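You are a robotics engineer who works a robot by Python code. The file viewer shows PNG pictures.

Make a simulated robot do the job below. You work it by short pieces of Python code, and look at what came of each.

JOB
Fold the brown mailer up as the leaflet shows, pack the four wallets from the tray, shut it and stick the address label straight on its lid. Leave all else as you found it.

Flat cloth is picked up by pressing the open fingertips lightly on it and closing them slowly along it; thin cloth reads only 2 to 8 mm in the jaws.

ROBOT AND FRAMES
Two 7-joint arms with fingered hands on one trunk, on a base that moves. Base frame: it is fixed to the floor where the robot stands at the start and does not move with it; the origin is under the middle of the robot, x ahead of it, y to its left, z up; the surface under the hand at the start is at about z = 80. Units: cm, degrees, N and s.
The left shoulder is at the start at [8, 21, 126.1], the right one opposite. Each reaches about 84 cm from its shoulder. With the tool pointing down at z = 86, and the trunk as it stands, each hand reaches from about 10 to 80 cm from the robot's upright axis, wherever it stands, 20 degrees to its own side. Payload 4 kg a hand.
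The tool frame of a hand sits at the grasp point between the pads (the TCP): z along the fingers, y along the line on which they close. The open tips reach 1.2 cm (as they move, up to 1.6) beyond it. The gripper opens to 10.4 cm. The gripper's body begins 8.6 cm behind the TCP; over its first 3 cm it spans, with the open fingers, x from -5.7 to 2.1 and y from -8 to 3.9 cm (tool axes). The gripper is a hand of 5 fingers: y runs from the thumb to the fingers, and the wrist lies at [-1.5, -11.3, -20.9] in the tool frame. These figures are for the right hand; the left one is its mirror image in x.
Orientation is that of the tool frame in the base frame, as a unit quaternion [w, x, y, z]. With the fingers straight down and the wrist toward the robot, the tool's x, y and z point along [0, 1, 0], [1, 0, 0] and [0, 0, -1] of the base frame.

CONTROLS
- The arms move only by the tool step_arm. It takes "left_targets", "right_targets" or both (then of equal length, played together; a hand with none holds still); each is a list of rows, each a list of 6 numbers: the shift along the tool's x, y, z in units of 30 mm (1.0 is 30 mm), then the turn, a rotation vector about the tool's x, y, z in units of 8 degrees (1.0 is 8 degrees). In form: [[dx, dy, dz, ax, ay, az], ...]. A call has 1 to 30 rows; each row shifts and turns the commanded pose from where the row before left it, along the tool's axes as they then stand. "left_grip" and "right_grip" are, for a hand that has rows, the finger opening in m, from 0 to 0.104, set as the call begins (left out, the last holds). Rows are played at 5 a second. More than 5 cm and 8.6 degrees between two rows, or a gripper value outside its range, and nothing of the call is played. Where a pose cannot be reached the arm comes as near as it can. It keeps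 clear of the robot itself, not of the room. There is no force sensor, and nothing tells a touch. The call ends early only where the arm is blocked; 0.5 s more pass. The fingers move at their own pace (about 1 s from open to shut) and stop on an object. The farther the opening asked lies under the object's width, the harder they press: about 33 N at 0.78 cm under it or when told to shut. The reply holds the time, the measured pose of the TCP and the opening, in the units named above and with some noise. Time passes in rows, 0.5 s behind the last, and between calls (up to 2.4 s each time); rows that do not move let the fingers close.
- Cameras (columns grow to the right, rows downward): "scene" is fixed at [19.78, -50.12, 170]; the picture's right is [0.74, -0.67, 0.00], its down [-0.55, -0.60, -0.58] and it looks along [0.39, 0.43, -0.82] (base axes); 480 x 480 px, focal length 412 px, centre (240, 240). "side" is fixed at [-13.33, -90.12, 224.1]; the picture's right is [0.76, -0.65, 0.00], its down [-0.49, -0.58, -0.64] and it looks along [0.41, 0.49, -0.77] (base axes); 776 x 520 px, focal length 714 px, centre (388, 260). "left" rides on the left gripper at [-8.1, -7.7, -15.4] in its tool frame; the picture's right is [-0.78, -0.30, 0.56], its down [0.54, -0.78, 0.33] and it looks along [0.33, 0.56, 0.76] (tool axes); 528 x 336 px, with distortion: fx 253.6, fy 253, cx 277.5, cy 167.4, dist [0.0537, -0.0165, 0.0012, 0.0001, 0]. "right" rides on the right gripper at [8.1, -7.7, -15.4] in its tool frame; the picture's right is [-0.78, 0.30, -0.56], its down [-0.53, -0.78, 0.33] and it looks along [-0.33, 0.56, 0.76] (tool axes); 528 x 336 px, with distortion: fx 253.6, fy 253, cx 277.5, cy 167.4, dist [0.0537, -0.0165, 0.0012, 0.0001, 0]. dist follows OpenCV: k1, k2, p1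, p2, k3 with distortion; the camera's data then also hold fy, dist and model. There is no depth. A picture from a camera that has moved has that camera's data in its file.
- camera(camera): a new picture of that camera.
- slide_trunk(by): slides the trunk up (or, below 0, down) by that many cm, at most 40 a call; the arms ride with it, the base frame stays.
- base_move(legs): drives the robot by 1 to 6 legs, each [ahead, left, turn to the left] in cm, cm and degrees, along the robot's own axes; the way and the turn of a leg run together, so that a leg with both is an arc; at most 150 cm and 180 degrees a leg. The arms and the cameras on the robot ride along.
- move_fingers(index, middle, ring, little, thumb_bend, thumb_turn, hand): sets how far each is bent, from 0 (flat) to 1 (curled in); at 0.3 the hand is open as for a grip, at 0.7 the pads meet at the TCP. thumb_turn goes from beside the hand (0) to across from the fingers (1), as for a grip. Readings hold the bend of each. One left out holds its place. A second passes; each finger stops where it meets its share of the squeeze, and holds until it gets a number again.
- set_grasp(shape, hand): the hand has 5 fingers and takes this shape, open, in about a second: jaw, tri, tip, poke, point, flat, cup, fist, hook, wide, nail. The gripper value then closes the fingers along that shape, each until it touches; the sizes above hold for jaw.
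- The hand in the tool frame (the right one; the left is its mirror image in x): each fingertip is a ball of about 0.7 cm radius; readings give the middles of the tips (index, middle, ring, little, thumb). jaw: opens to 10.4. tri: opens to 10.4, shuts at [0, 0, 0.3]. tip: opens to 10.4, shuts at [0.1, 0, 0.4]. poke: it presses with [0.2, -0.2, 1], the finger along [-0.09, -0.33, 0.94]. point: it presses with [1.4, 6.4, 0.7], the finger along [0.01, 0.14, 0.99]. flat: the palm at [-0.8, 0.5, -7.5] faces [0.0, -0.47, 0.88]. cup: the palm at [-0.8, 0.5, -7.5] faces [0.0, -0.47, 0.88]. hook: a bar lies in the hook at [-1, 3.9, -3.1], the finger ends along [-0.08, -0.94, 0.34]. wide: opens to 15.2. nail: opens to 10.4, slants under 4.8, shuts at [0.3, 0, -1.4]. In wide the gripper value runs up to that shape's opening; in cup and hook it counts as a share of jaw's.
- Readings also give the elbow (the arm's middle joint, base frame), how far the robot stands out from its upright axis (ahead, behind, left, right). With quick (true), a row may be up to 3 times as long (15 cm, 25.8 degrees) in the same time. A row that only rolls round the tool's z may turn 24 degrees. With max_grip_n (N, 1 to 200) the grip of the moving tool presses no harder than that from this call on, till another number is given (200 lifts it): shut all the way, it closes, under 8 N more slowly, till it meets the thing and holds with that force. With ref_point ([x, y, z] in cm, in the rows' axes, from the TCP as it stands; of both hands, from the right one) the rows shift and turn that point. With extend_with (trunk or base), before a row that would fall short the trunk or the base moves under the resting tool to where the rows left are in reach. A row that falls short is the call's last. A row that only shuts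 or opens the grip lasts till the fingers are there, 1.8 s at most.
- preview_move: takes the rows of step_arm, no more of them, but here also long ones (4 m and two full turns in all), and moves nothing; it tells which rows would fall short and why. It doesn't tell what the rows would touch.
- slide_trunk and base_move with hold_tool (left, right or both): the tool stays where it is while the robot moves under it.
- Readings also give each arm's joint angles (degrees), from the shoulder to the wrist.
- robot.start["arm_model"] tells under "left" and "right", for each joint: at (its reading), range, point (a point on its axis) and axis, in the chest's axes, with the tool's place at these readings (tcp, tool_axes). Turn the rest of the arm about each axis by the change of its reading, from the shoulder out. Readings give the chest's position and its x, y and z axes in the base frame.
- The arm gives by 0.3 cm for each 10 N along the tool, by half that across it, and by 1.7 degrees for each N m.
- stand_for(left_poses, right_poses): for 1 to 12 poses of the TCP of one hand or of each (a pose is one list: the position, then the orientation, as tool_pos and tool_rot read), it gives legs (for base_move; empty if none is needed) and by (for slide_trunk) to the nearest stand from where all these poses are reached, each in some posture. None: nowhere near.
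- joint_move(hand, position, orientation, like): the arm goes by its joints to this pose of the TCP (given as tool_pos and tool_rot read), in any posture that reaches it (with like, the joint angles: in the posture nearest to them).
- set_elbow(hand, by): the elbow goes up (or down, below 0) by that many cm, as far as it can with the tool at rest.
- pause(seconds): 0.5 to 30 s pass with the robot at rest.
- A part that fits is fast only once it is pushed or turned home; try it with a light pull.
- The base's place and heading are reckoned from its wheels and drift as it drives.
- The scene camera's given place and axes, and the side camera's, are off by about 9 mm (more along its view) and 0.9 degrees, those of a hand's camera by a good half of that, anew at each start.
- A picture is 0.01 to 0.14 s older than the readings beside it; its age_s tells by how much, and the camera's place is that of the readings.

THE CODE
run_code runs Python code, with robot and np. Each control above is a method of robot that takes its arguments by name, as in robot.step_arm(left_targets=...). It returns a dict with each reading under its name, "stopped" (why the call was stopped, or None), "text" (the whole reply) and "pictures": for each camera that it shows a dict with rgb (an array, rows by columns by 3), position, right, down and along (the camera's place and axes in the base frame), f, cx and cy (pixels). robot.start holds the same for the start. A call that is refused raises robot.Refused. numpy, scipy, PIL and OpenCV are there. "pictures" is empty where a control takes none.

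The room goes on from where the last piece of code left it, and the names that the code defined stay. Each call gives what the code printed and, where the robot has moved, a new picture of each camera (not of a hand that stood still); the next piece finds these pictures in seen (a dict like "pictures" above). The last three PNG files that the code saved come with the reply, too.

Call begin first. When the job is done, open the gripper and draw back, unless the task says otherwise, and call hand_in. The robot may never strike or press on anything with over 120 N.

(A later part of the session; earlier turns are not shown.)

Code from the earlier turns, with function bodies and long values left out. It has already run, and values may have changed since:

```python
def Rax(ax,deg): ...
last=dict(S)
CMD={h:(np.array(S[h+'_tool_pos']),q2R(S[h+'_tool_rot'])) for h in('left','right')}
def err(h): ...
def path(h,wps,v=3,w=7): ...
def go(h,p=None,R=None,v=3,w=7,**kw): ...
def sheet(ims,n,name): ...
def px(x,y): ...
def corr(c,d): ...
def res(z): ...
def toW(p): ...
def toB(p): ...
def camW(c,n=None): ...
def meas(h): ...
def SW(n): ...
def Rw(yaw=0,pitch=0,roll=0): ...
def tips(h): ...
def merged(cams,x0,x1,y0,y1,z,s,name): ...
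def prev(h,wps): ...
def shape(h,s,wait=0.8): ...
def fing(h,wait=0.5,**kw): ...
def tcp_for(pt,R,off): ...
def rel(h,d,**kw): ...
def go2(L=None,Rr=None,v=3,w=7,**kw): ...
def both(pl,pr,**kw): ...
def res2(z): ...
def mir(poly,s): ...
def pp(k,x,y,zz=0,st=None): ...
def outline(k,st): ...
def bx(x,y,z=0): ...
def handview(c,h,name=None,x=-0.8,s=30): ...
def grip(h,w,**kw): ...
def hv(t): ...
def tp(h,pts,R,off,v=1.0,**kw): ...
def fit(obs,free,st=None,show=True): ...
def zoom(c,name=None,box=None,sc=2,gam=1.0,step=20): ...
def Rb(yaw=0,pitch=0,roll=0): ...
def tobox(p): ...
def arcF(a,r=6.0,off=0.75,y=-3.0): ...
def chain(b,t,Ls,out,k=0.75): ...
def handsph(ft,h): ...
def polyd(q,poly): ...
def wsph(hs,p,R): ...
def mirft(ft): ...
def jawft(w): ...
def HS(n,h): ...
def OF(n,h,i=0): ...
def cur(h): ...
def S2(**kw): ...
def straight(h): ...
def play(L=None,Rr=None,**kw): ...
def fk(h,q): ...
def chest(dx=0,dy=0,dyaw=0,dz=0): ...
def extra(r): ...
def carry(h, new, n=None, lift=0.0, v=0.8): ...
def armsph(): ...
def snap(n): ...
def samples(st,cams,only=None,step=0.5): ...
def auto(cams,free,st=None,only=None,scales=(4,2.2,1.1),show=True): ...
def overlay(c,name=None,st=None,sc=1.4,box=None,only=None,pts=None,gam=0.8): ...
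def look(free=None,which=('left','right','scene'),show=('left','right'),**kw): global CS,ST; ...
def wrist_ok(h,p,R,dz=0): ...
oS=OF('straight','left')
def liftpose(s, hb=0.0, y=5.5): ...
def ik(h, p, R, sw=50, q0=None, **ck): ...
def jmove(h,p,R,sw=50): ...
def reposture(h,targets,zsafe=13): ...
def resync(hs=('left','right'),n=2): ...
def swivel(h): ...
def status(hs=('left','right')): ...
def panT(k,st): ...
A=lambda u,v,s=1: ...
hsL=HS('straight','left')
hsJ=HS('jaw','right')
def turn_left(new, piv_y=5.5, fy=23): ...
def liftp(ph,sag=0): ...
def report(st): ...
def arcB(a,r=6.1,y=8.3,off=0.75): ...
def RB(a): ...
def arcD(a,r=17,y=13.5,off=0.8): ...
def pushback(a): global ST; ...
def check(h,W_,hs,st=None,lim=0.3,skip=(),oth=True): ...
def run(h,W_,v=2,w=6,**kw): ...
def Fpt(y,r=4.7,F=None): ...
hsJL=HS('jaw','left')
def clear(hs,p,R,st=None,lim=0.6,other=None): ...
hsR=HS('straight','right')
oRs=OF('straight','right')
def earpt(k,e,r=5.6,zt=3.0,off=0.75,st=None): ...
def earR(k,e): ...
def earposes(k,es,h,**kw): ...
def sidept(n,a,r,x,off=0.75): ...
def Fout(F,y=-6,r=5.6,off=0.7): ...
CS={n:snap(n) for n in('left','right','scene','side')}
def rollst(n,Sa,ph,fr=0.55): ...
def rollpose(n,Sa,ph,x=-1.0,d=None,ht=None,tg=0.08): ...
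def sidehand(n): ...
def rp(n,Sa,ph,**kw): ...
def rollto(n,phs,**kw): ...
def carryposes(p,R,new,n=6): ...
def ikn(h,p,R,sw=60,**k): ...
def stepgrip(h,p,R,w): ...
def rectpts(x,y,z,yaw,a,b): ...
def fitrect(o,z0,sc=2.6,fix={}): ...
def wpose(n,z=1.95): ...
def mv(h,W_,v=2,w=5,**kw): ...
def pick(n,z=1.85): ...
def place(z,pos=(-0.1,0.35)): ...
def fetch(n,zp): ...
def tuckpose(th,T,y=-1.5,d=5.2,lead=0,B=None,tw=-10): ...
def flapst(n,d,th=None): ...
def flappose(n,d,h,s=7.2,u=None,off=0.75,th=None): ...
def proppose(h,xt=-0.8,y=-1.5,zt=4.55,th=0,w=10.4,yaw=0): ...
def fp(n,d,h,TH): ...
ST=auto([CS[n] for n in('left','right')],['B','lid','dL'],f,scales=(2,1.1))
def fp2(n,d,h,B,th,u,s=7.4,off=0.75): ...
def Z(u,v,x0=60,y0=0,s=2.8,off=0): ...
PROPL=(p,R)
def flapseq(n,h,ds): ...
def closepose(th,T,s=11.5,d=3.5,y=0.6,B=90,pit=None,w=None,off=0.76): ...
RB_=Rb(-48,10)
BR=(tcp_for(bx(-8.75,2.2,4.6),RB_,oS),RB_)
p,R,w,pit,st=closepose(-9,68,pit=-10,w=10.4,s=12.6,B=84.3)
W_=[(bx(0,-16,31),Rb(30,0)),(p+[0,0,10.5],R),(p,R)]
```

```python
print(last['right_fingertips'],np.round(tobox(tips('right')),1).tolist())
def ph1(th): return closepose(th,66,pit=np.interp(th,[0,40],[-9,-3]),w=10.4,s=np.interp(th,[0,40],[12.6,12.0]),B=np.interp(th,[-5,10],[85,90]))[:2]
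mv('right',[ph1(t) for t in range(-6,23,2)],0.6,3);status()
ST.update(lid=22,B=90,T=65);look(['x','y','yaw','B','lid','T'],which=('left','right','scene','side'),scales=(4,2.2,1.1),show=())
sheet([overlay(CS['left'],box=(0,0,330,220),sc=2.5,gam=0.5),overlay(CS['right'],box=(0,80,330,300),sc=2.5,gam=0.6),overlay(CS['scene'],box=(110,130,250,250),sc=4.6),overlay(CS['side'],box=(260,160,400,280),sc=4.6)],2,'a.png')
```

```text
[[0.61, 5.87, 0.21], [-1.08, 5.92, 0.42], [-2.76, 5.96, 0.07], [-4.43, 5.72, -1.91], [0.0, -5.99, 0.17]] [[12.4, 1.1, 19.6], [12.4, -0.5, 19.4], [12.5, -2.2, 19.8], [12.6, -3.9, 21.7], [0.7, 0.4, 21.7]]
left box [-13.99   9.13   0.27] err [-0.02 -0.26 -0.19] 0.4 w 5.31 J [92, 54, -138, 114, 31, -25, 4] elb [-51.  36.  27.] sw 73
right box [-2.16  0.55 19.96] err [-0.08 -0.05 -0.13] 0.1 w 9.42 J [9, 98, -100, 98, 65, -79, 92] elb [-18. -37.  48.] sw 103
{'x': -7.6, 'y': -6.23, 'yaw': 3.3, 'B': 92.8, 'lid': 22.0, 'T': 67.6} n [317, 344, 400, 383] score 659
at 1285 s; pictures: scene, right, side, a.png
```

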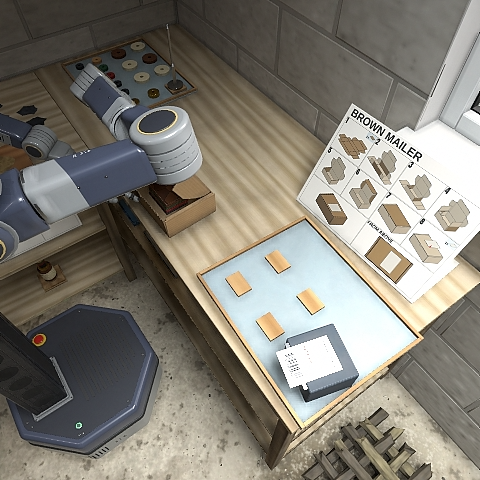

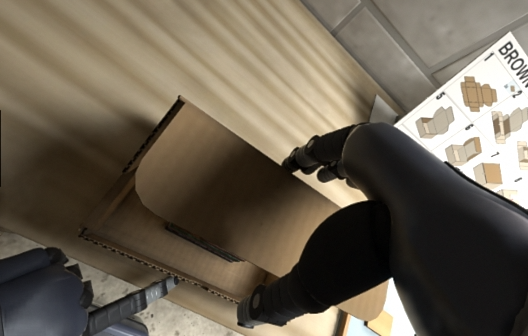

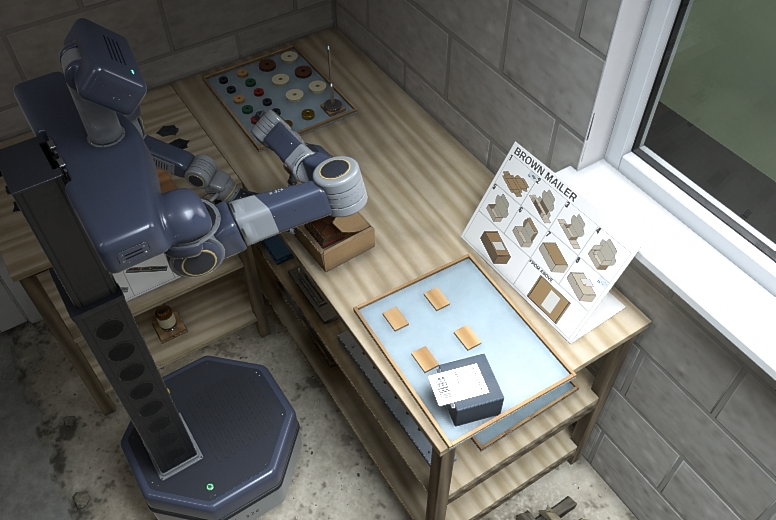

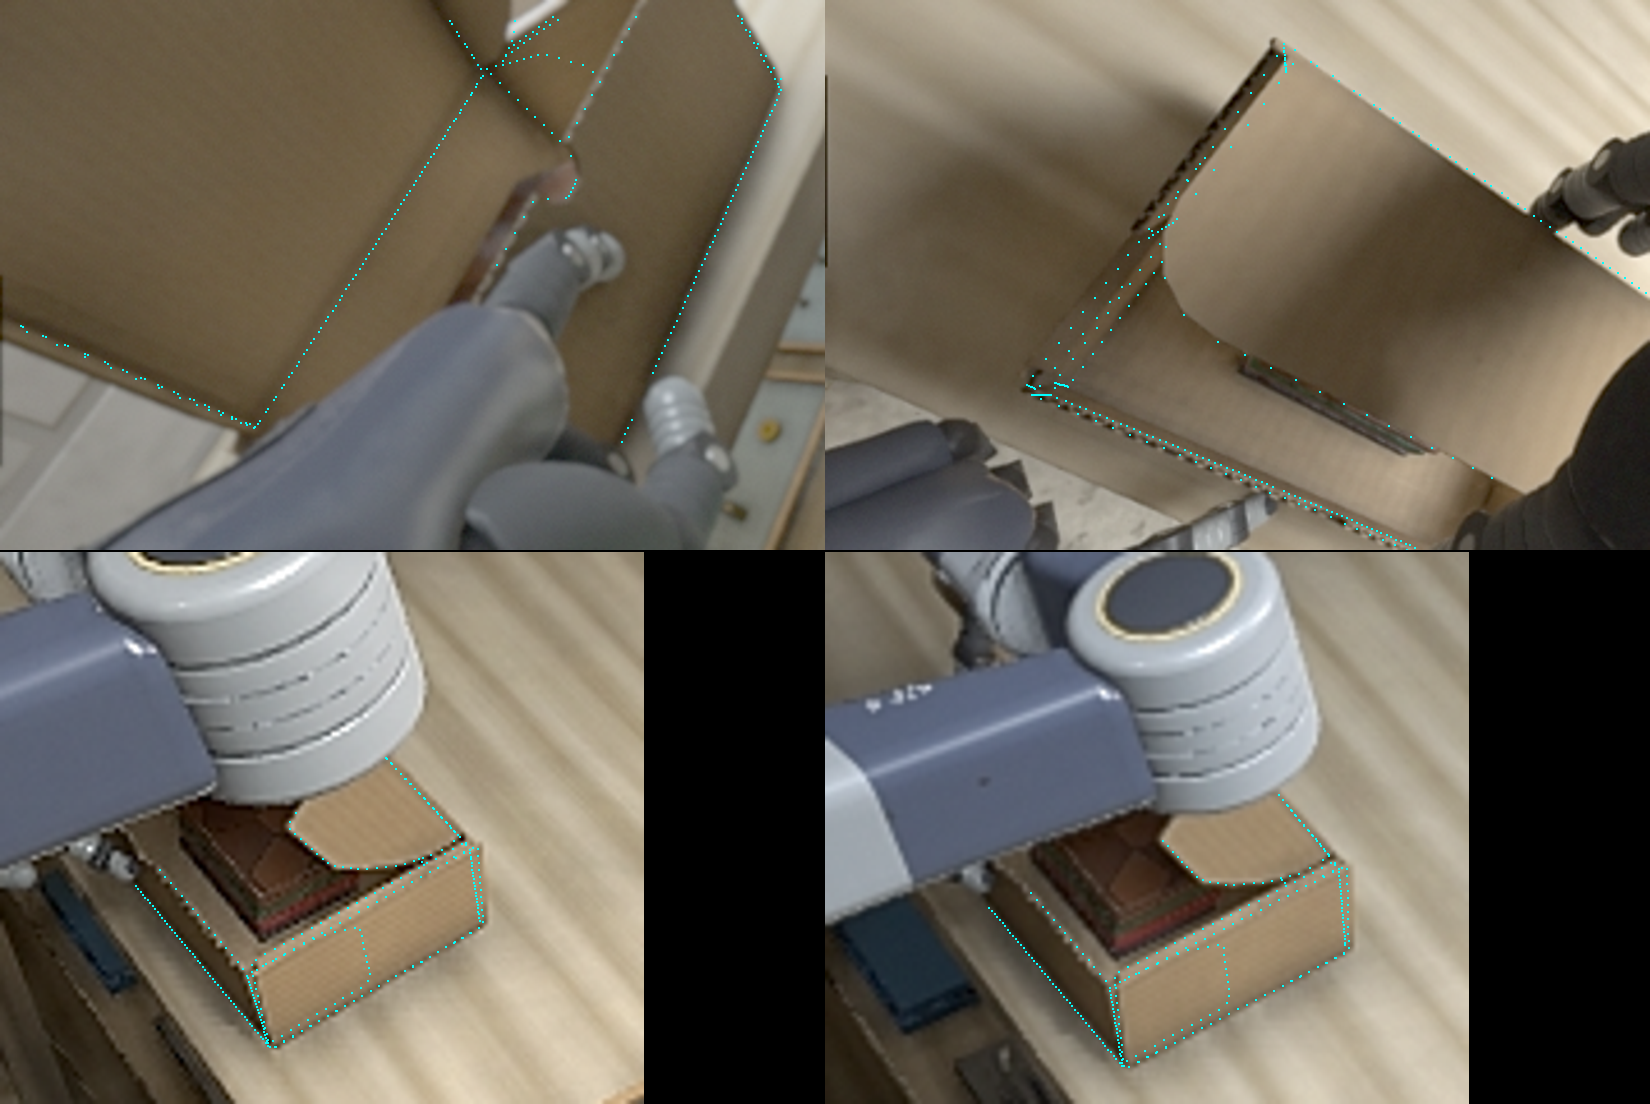

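```python
c0=CS['right']
mv('right',[ph1(t) for t in range(24,37,2)],0.4,3);status()
ST.update(lid=35,B=92);look(['x','y','yaw','B','lid','T'],which=('left','right','scene','side'),scales=(3,2.2,1.1),show=())
sheet([overlay(CS['left'],box=(0,0,330,220),sc=2.5,gam=0.5),overlay(CS['right'],box=(30,70,250,290),sc=3.7,gam=0.6),overlay(CS['scene'],box=(110,130,250,250),sc=4.6),zoom(CS['right'],box=(30,70,250,290),sc=3.7,gam=0.6)],2,'a.png')
```

```text
left box [-13.95   9.35   0.26] err [-0.07 -0.28 -0.2 ] 0.3 w 4.75 J [92, 54, -138, 114, 31, -25, 4] elb [-51.  36.  27.] sw 73
right box [-4.78  0.59 18.45] err [-0.09 -0.01  0.04] 0.3 w 9.42 J [8, 98, -102, 104, 60, -80, 100] elb [-18. -37.  48.] sw 104
{'x': -7.26, 'y': -5.99, 'yaw': 2.2, 'B': 92.0, 'lid': 37.1, 'T': 67.5} n [298, 463, 431, 406] score 696
at 1291 s; pictures: scene, right, left, side, a.png
```

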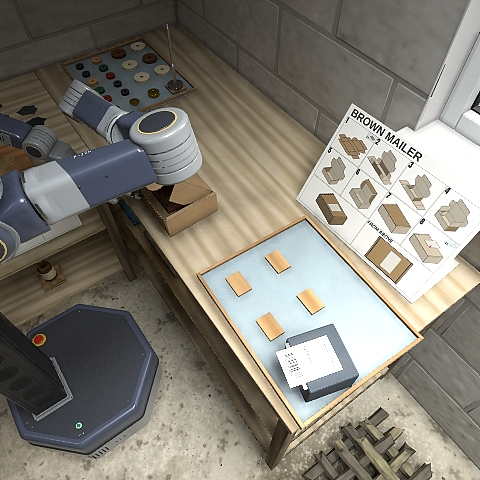

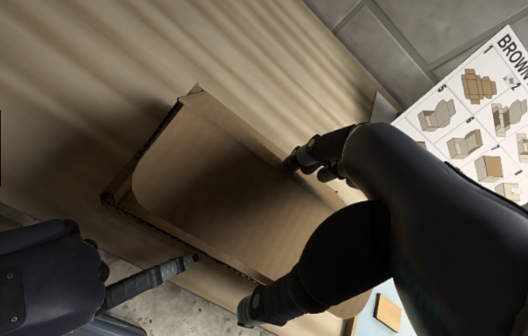

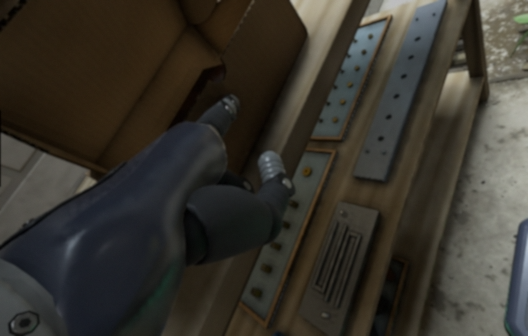

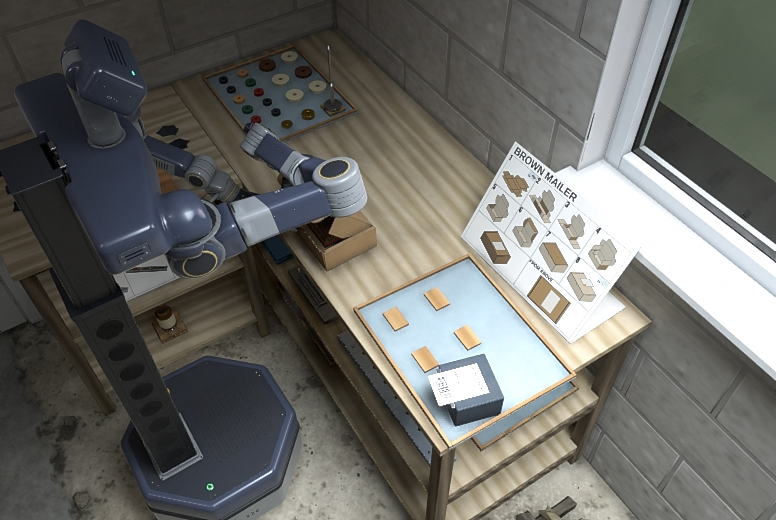

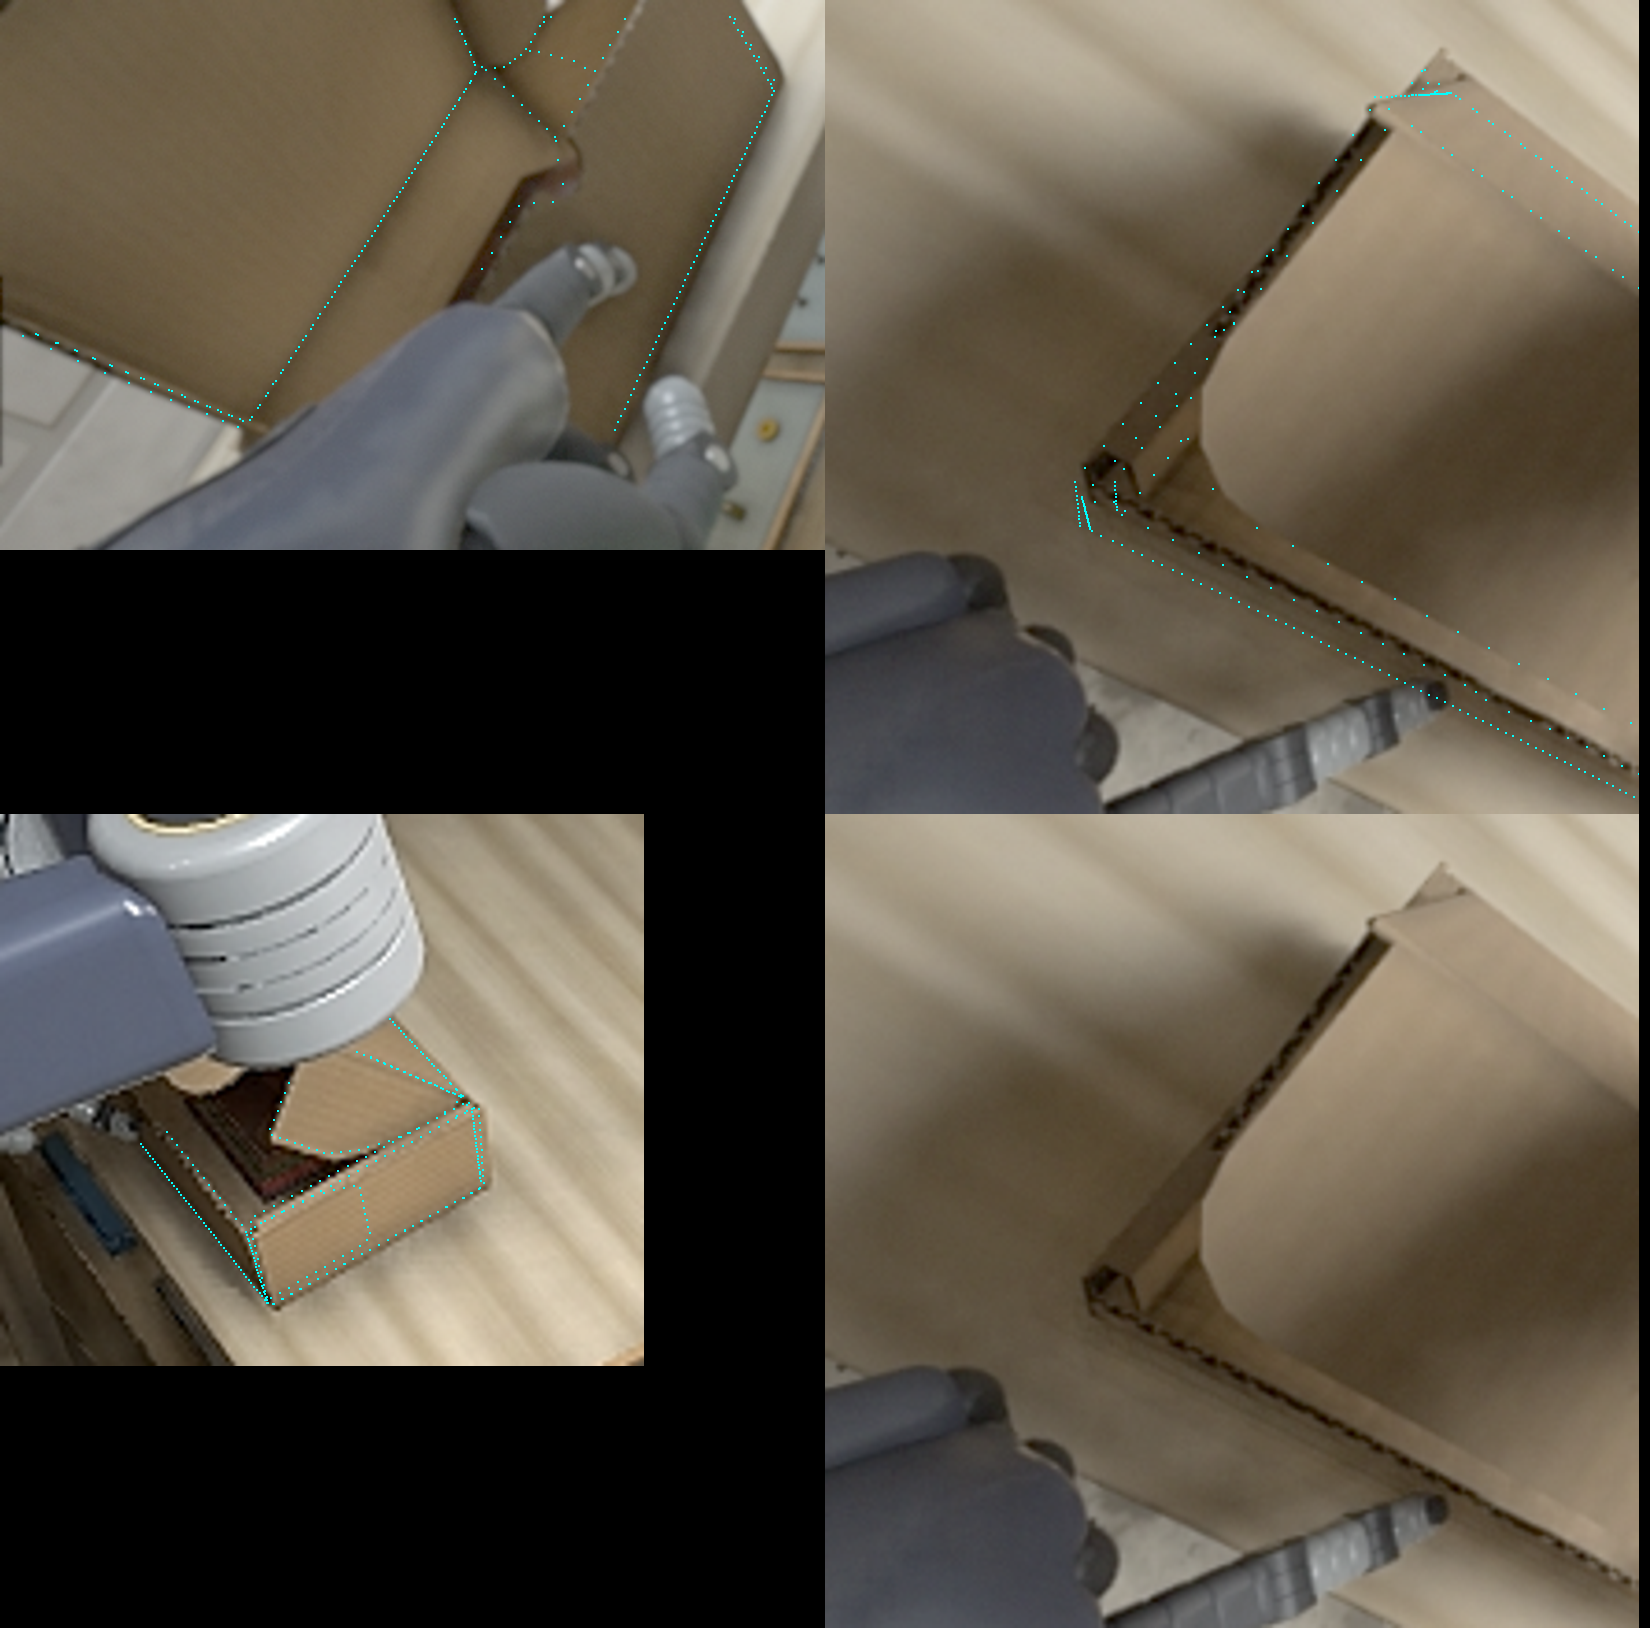

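```python
cams=[CS[n] for n in('left','right','scene','side')]
for pt in(0,-3,-6):
    r=auto(cams,['x','y','yaw','pitch','z','lid','T','F'],S2(pitch=pt,z=-pt*0.133,B=90,lid=37+pt,x=ST['x']-pt*0.1),scales=(3,2.2,1.1))
print(np.round(tobox(tips('left')[0]),2),np.round(tobox(tips('right')[:3]),2).tolist())
sheet([overlay(CS['left'],st=r,box=(0,0,330,220),sc=2.5,gam=0.5),overlay(CS['right'],st=r,box=(30,70,360,290),sc=2.5,gam=0.6),overlay(CS['scene'],st=r,box=(110,130,250,250),sc=4.6),overlay(CS['side'],st=r,box=(260,160,400,280),sc=4.6)],2,'a.png')
```

```text
{'x': -7.14, 'y': -5.99, 'yaw': 1.9, 'pitch': -2.1, 'z': -0.2, 'lid': 37.8, 'T': 67.4, 'F': 90.8} n [310, 457, 439, 414] score 719
{'x': -7.26, 'y': -6.02, 'yaw': 1.6, 'pitch': -0.9, 'z': -0.0, 'lid': 39.0, 'T': 66.8, 'F': 89.2} n [301, 457, 436, 411] score 716
{'x': -6.53, 'y': -6.01, 'yaw': 1.6, 'pitch': -5.2, 'z': -0.6, 'lid': 35.4, 'T': 65.3, 'F': 87.3} n [345, 457, 442, 418] score 740
[-9.54  1.47  3.97] [[-0.26, 0.94, 17.6], [0.77, -0.69, 17.67], [0.86, -2.36, 18.02]]
at 1291 s; pictures: a.png
```

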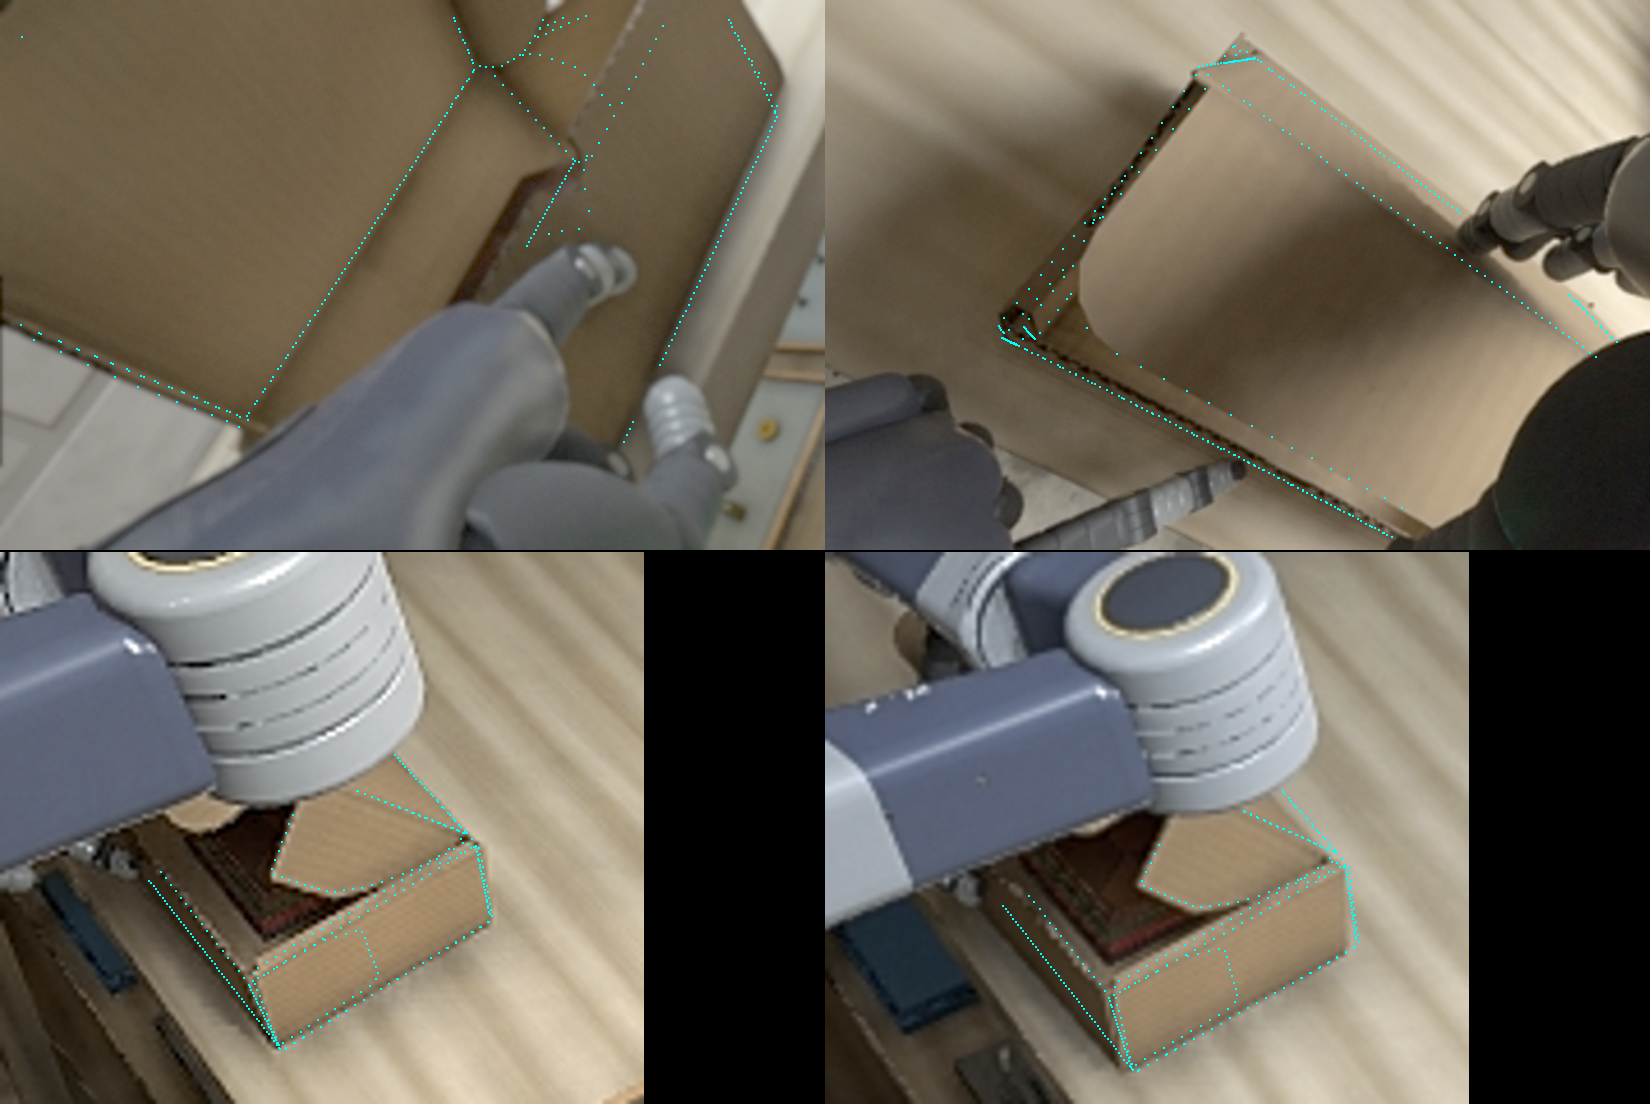

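```python
ST=auto([CS[n] for n in('left','right')],['x','y','yaw','B','lid','T','F'],S2(B=90,lid=38,F=89),scales=(3,2.2,1.1))
W_=[closepose(t,66,pit=-3.5,w=10.4,s=12.0)[:2] for t in range(38,53,2)]
mv('right',W_,0.4,3);status();print(np.round(tobox(tips('right')),2).tolist())
ST.update(lid=52,B=90);look(['x','y','yaw','B','lid','T','F'],which=('left','right','scene','side'),scales=(3,2.2,1.1),show=())
sheet([overlay(CS['left'],box=(0,0,330,220),sc=2.5,gam=0.5),overlay(CS['right'],box=(30,70,360,290),sc=2.5,gam=0.6),overlay(CS['scene'],box=(110,130,250,250),sc=4.6),overlay(CS['side'],box=(260,160,400,280),sc=4.6)],2,'a.png')
```

```text
{'x': -7.5, 'y': -6.26, 'yaw': -3.4, 'B': 90.0, 'lid': 37.4, 'T': 73.7, 'F': 84.3} n [291, 448] score 435
left box [-14.97   7.74   0.29] err [-0.   -0.25 -0.17] 0.3 w 5.07 J [92, 54, -138, 114, 31, -25, 4] elb [-51.  36.  26.] sw 73
right box [-7.25  0.53 16.33] err [-0.05 -0.06  0.14] 0.3 w 9.42 J [3, 95, -105, 104, 59, -85, 111] elb [-18. -34.  46.] sw 103
[[-2.27, 1.02, 15.52], [-1.36, -0.55, 15.58], [-1.3, -2.23, 15.93], [-1.43, -3.9, 17.91], [-13.24, 0.54, 16.49]]
{'x': -7.68, 'y': -5.96, 'yaw': 3.4, 'B': 90.8, 'lid': 52.3, 'T': 67.1, 'F': 85.4} n [337, 379, 468, 455] score 818
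at 1298 s; pictures: scene, right, left, side, a.png
```

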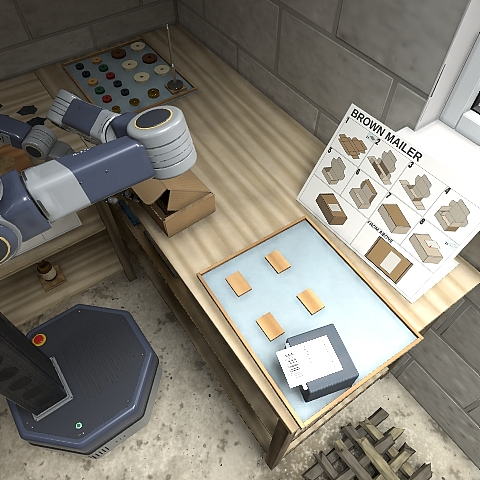

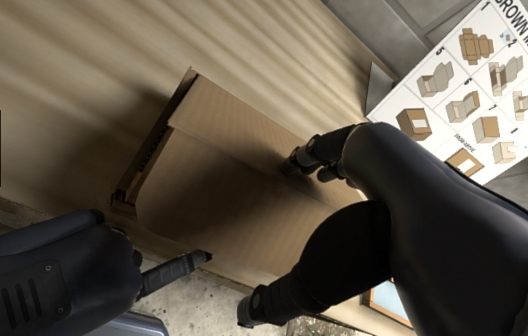

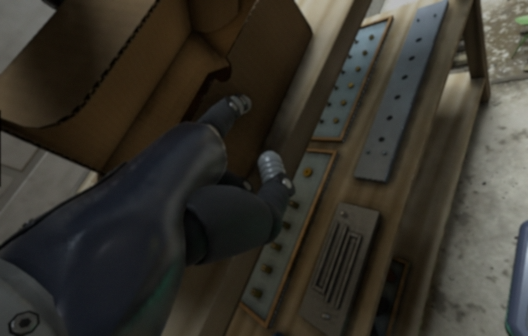

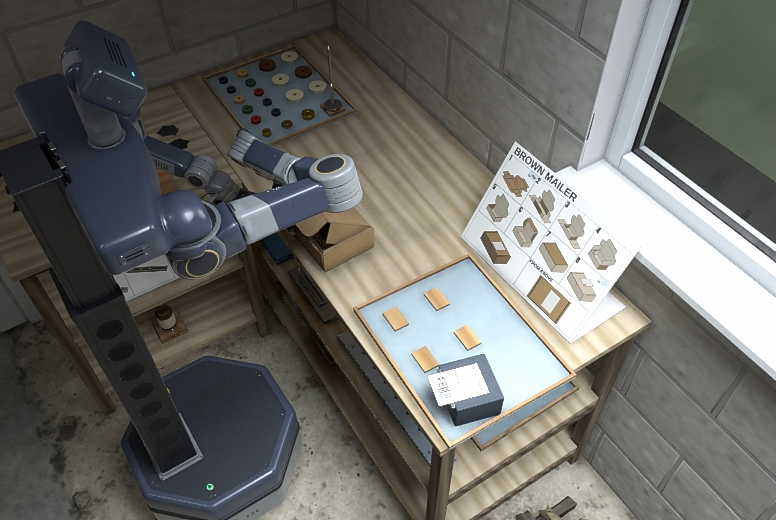

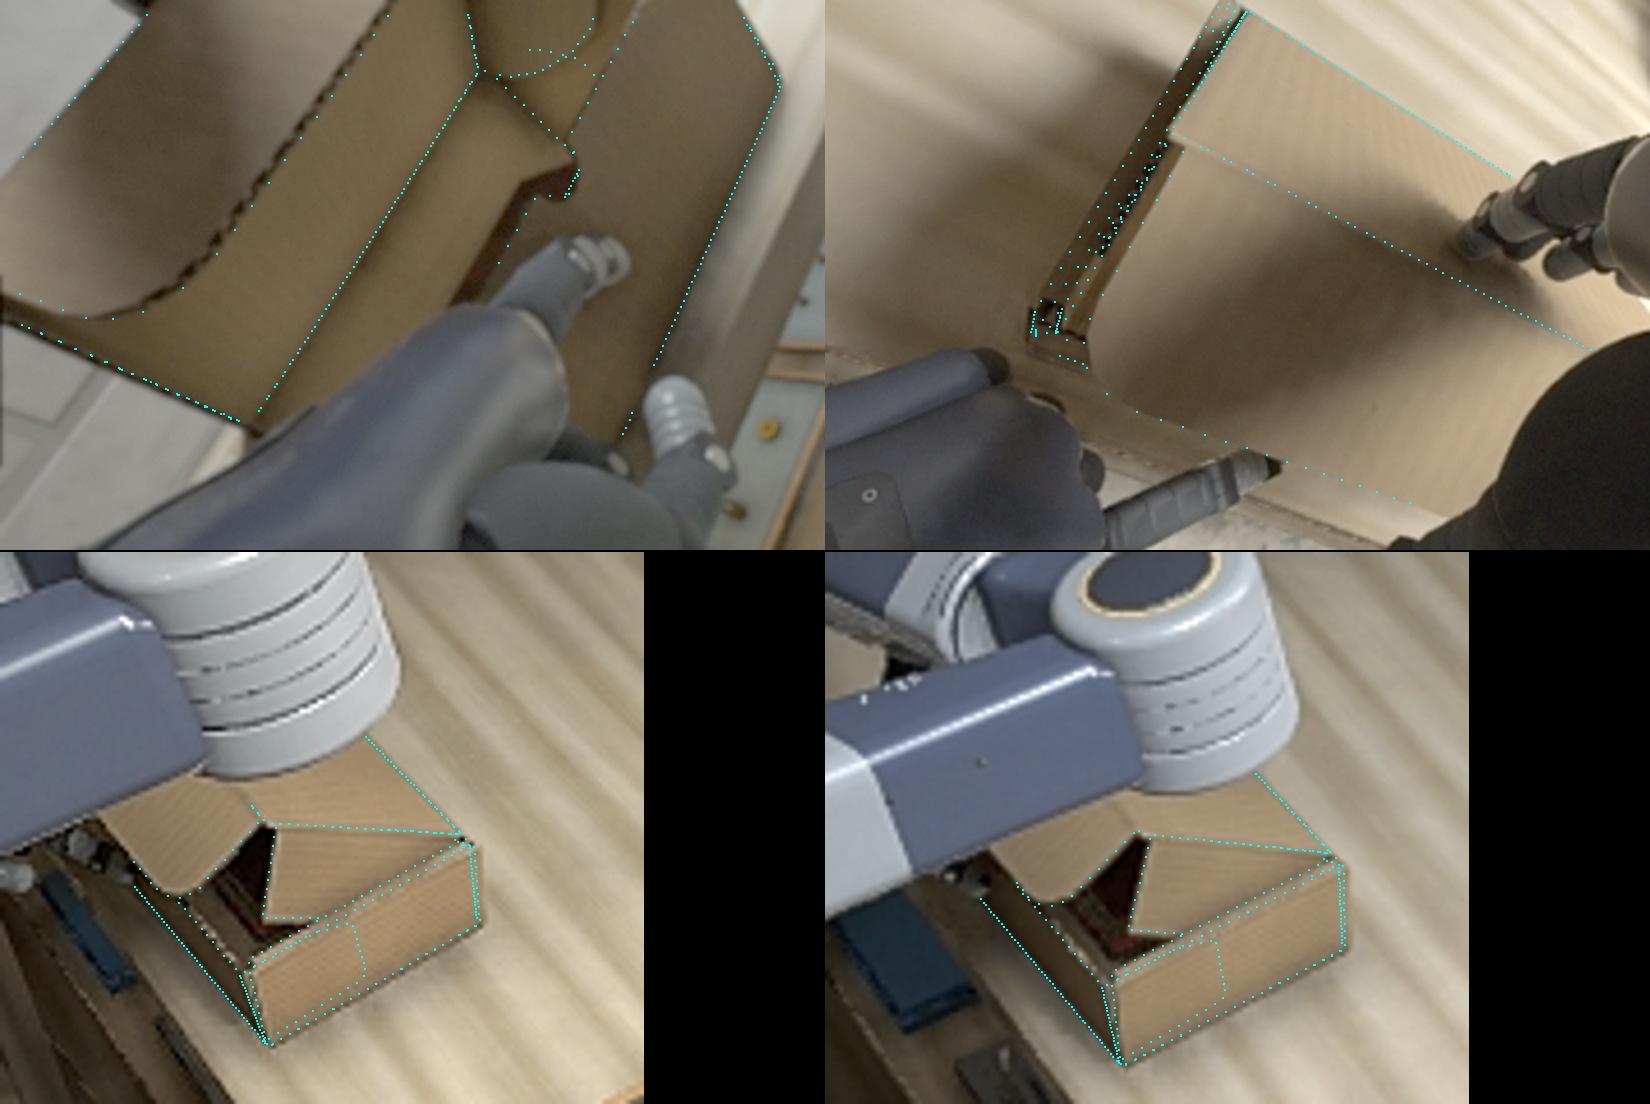

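```python
def cstep(th,T,**k):
    k.setdefault('s',11.8);k.setdefault('d',3.6);p,R,w,pit,st=closepose(th,T,**k)
    ps=path('right',[(p,R)],0.5,3);t=prev('right',[(p,R)]);assert 'every' in t,t
    play(Rr=ps,right_grip=float(w)/100);e=err('right');print(th,T,'w %.1f pit %.0f'%(w,pit),last['right_grip_width'],e[0],np.round(tobox(tips('right'))[[0,1,4]][:,[0,2]],1).tolist())
ST['B']=90
for w in(9.5,8.5,7.5,6.5,5.7):cstep(52,67,pit=np.interp(w,[5.7,9.5],[-7,-4]),w=w)
for th,T in((52,70),(53,77),(54,84),(55,91)):cstep(th,T)
status()
ST.update(lid=55,T=89);look(['x','y','yaw','lid','T'],which=('left','right','scene','side'),scales=(3,2.2,1.1),show=())
def show4(): sheet([overlay(CS['left'],box=(0,0,330,220),sc=2.5,gam=0.5),overlay(CS['right'],box=(30,70,360,290),sc=2.5,gam=0.6),overlay(CS['scene'],box=(110,130,250,250),sc=4.6),overlay(CS['side'],box=(260,160,400,280),sc=4.6)],2,'a.png')
show4()
```

```text
52 67 w 9.5 pit -4 9.43 [0.   0.02 0.06] [[-1.7, 15.3], [-1.2, 15.3], [-12.2, 16.2]]
52 67 w 8.5 pit -5 9.04 [-0.02  0.03  0.1 ] [[-1.1, 15.4], [-1.0, 15.5], [-10.6, 16.0]]
52 67 w 7.5 pit -6 8.7 [-0.02 -0.03  0.01] [[-0.8, 15.3], [-0.7, 15.2], [-10.0, 16.1]]
52 67 w 6.5 pit -6 8.25 [-0.08 -0.03  0.08] [[-0.6, 15.3], [-0.3, 15.2], [-9.5, 16.2]]
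52 67 w 5.7 pit -7 7.11 [ 0.   -0.01  0.14] [[-0.5, 15.4], [-0.4, 15.4], [-8.6, 16.3]]
52 70 w 5.0 pit -1 4.88 [ 0.01 -0.22 -0.01] [[-1.2, 15.2], [-1.2, 15.3], [-7.6, 15.5]]
53 77 w 4.8 pit 4 4.76 [ 0.03 -0.1   0.1 ] [[-1.2, 15.2], [-1.4, 15.3], [-7.6, 14.9]]
54 84 w 4.6 pit 9 4.59 [-0.13 -0.2   0.12] [[-1.6, 15.2], [-1.6, 15.1], [-7.7, 14.2]]
55 91 w 4.4 pit 14 4.48 [-0.04 -0.05  0.18] [[-1.5, 15.1], [-1.6, 15.0], [-7.5, 13.7]]
left box [-13.79   9.12   0.32] err [ 0.01 -0.26 -0.14] 0.4 w 5.07 J [92, 54, -138, 114, 31, -25, 4] elb [-51.  36.  26.] sw 73
right box [-4.54  0.55 14.71] err [-0.04 -0.05  0.18] 0.3 w 4.48 J [1, 92, -116, 109, 35, -86, 120] elb [-17. -33.  45.] sw 108
{'x': -7.37, 'y': -5.87, 'yaw': 3.0, 'lid': 56.8, 'T': 78.7} n [359, 341, 474, 456] score 799
at 1310 s; pictures: scene, right, side, a.png
```

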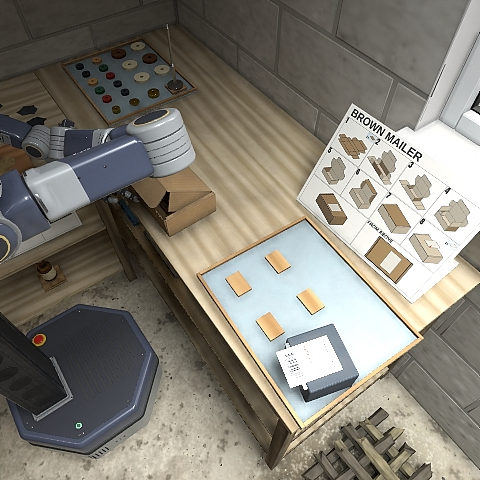

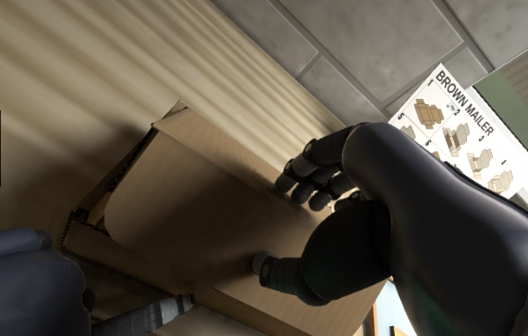

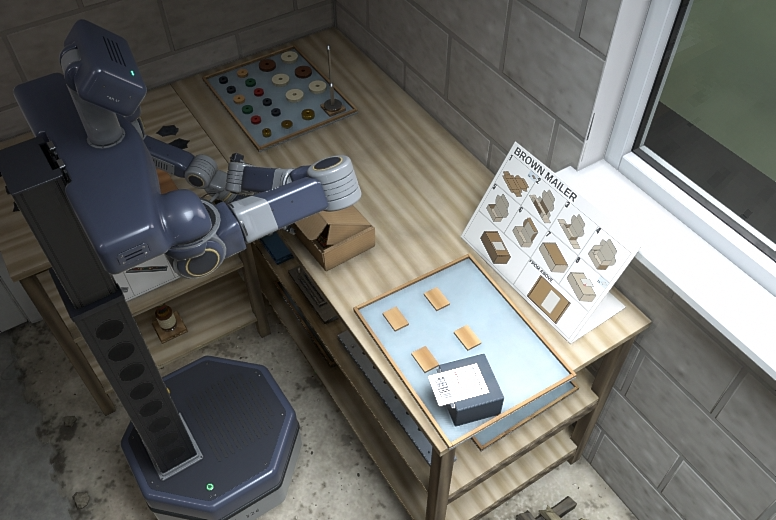

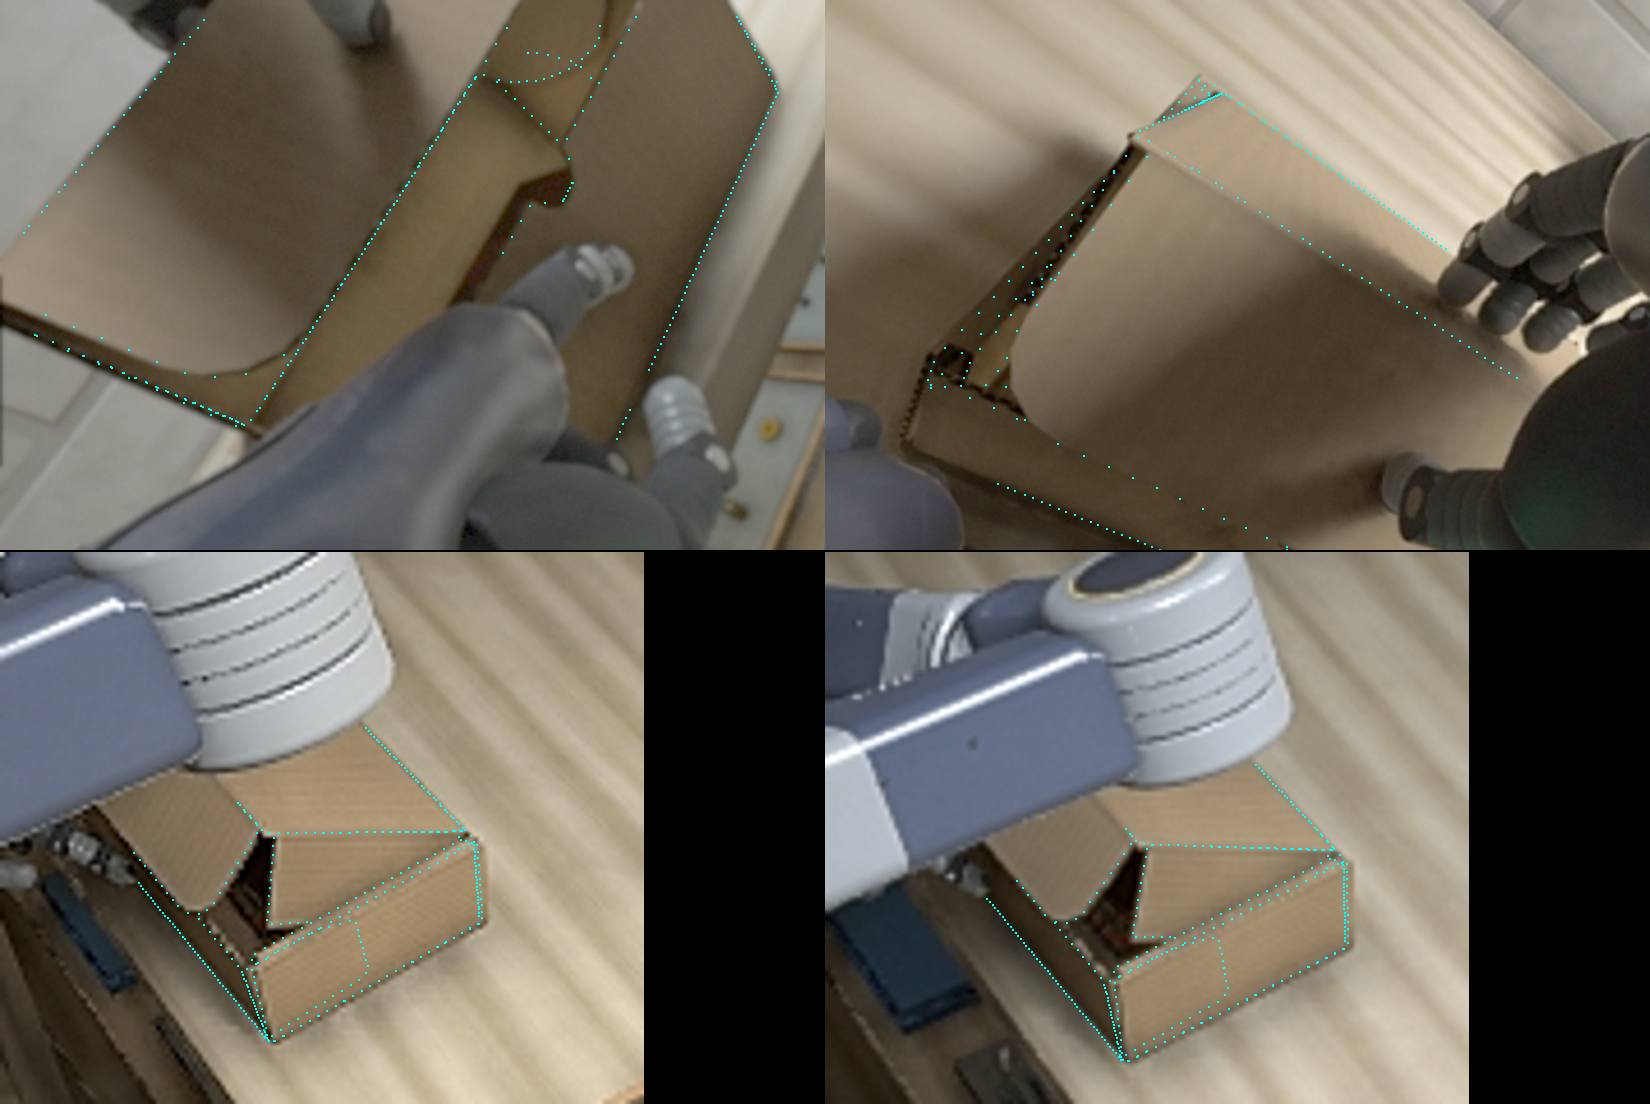

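```python
r=auto([CS['right']],['x','z','lid','T'],scales=(3,2.2,1.1));ST.pop('z',None)
for th,T in((56,88),(56,95),(56,102)):cstep(th,T,d=4.0)
ST.update(lid=57,T=94);look(['x','y','yaw','lid','T'],which=('left','right','scene','side'),scales=(3,2.2,1.1),show=());show4();status()
print('tip',np.round(tobox(pp('T',36.8,0)),2))
```

```text
{'x': -7.34, 'z': -0.1, 'lid': 56.8, 'T': 78.7} n [341] score 226
56 88 w 4.8 pit 15 4.65 [ 0.07 -0.01  0.14] [[-1.7, 14.8], [-1.5, 14.8], [-7.6, 13.2]]
56 95 w 4.6 pit 20 4.69 [-0.24 -0.05  0.07] [[-2.0, 14.8], [-1.9, 14.8], [-7.9, 12.8]]
56 102 w 4.3 pit 24 4.27 [-0.02 -0.12  0.14] [[-1.7, 14.9], [-1.7, 14.8], [-7.1, 12.6]]
{'x': -6.05, 'y': -6.14, 'yaw': 1.8, 'lid': 62.3, 'T': 74.0} n [292, 330, 478, 477] score 737
left box [-15.64   8.98   0.31] err [ 0.03 -0.25 -0.15] 0.4 w 5.07 J [92, 54, -138, 114, 31, -25, 4] elb [-51.  36.  26.] sw 73
right box [-5.83  0.69 14.03] err [-0.02 -0.12  0.14] 0.3 w 4.27 J [-4, 89, -123, 109, 24, -94, 128] elb [-17. -30.  44.] sw 110
tip [-10.32  -0.     9.42]
at 1313 s; pictures: scene, right, side, a.png
```

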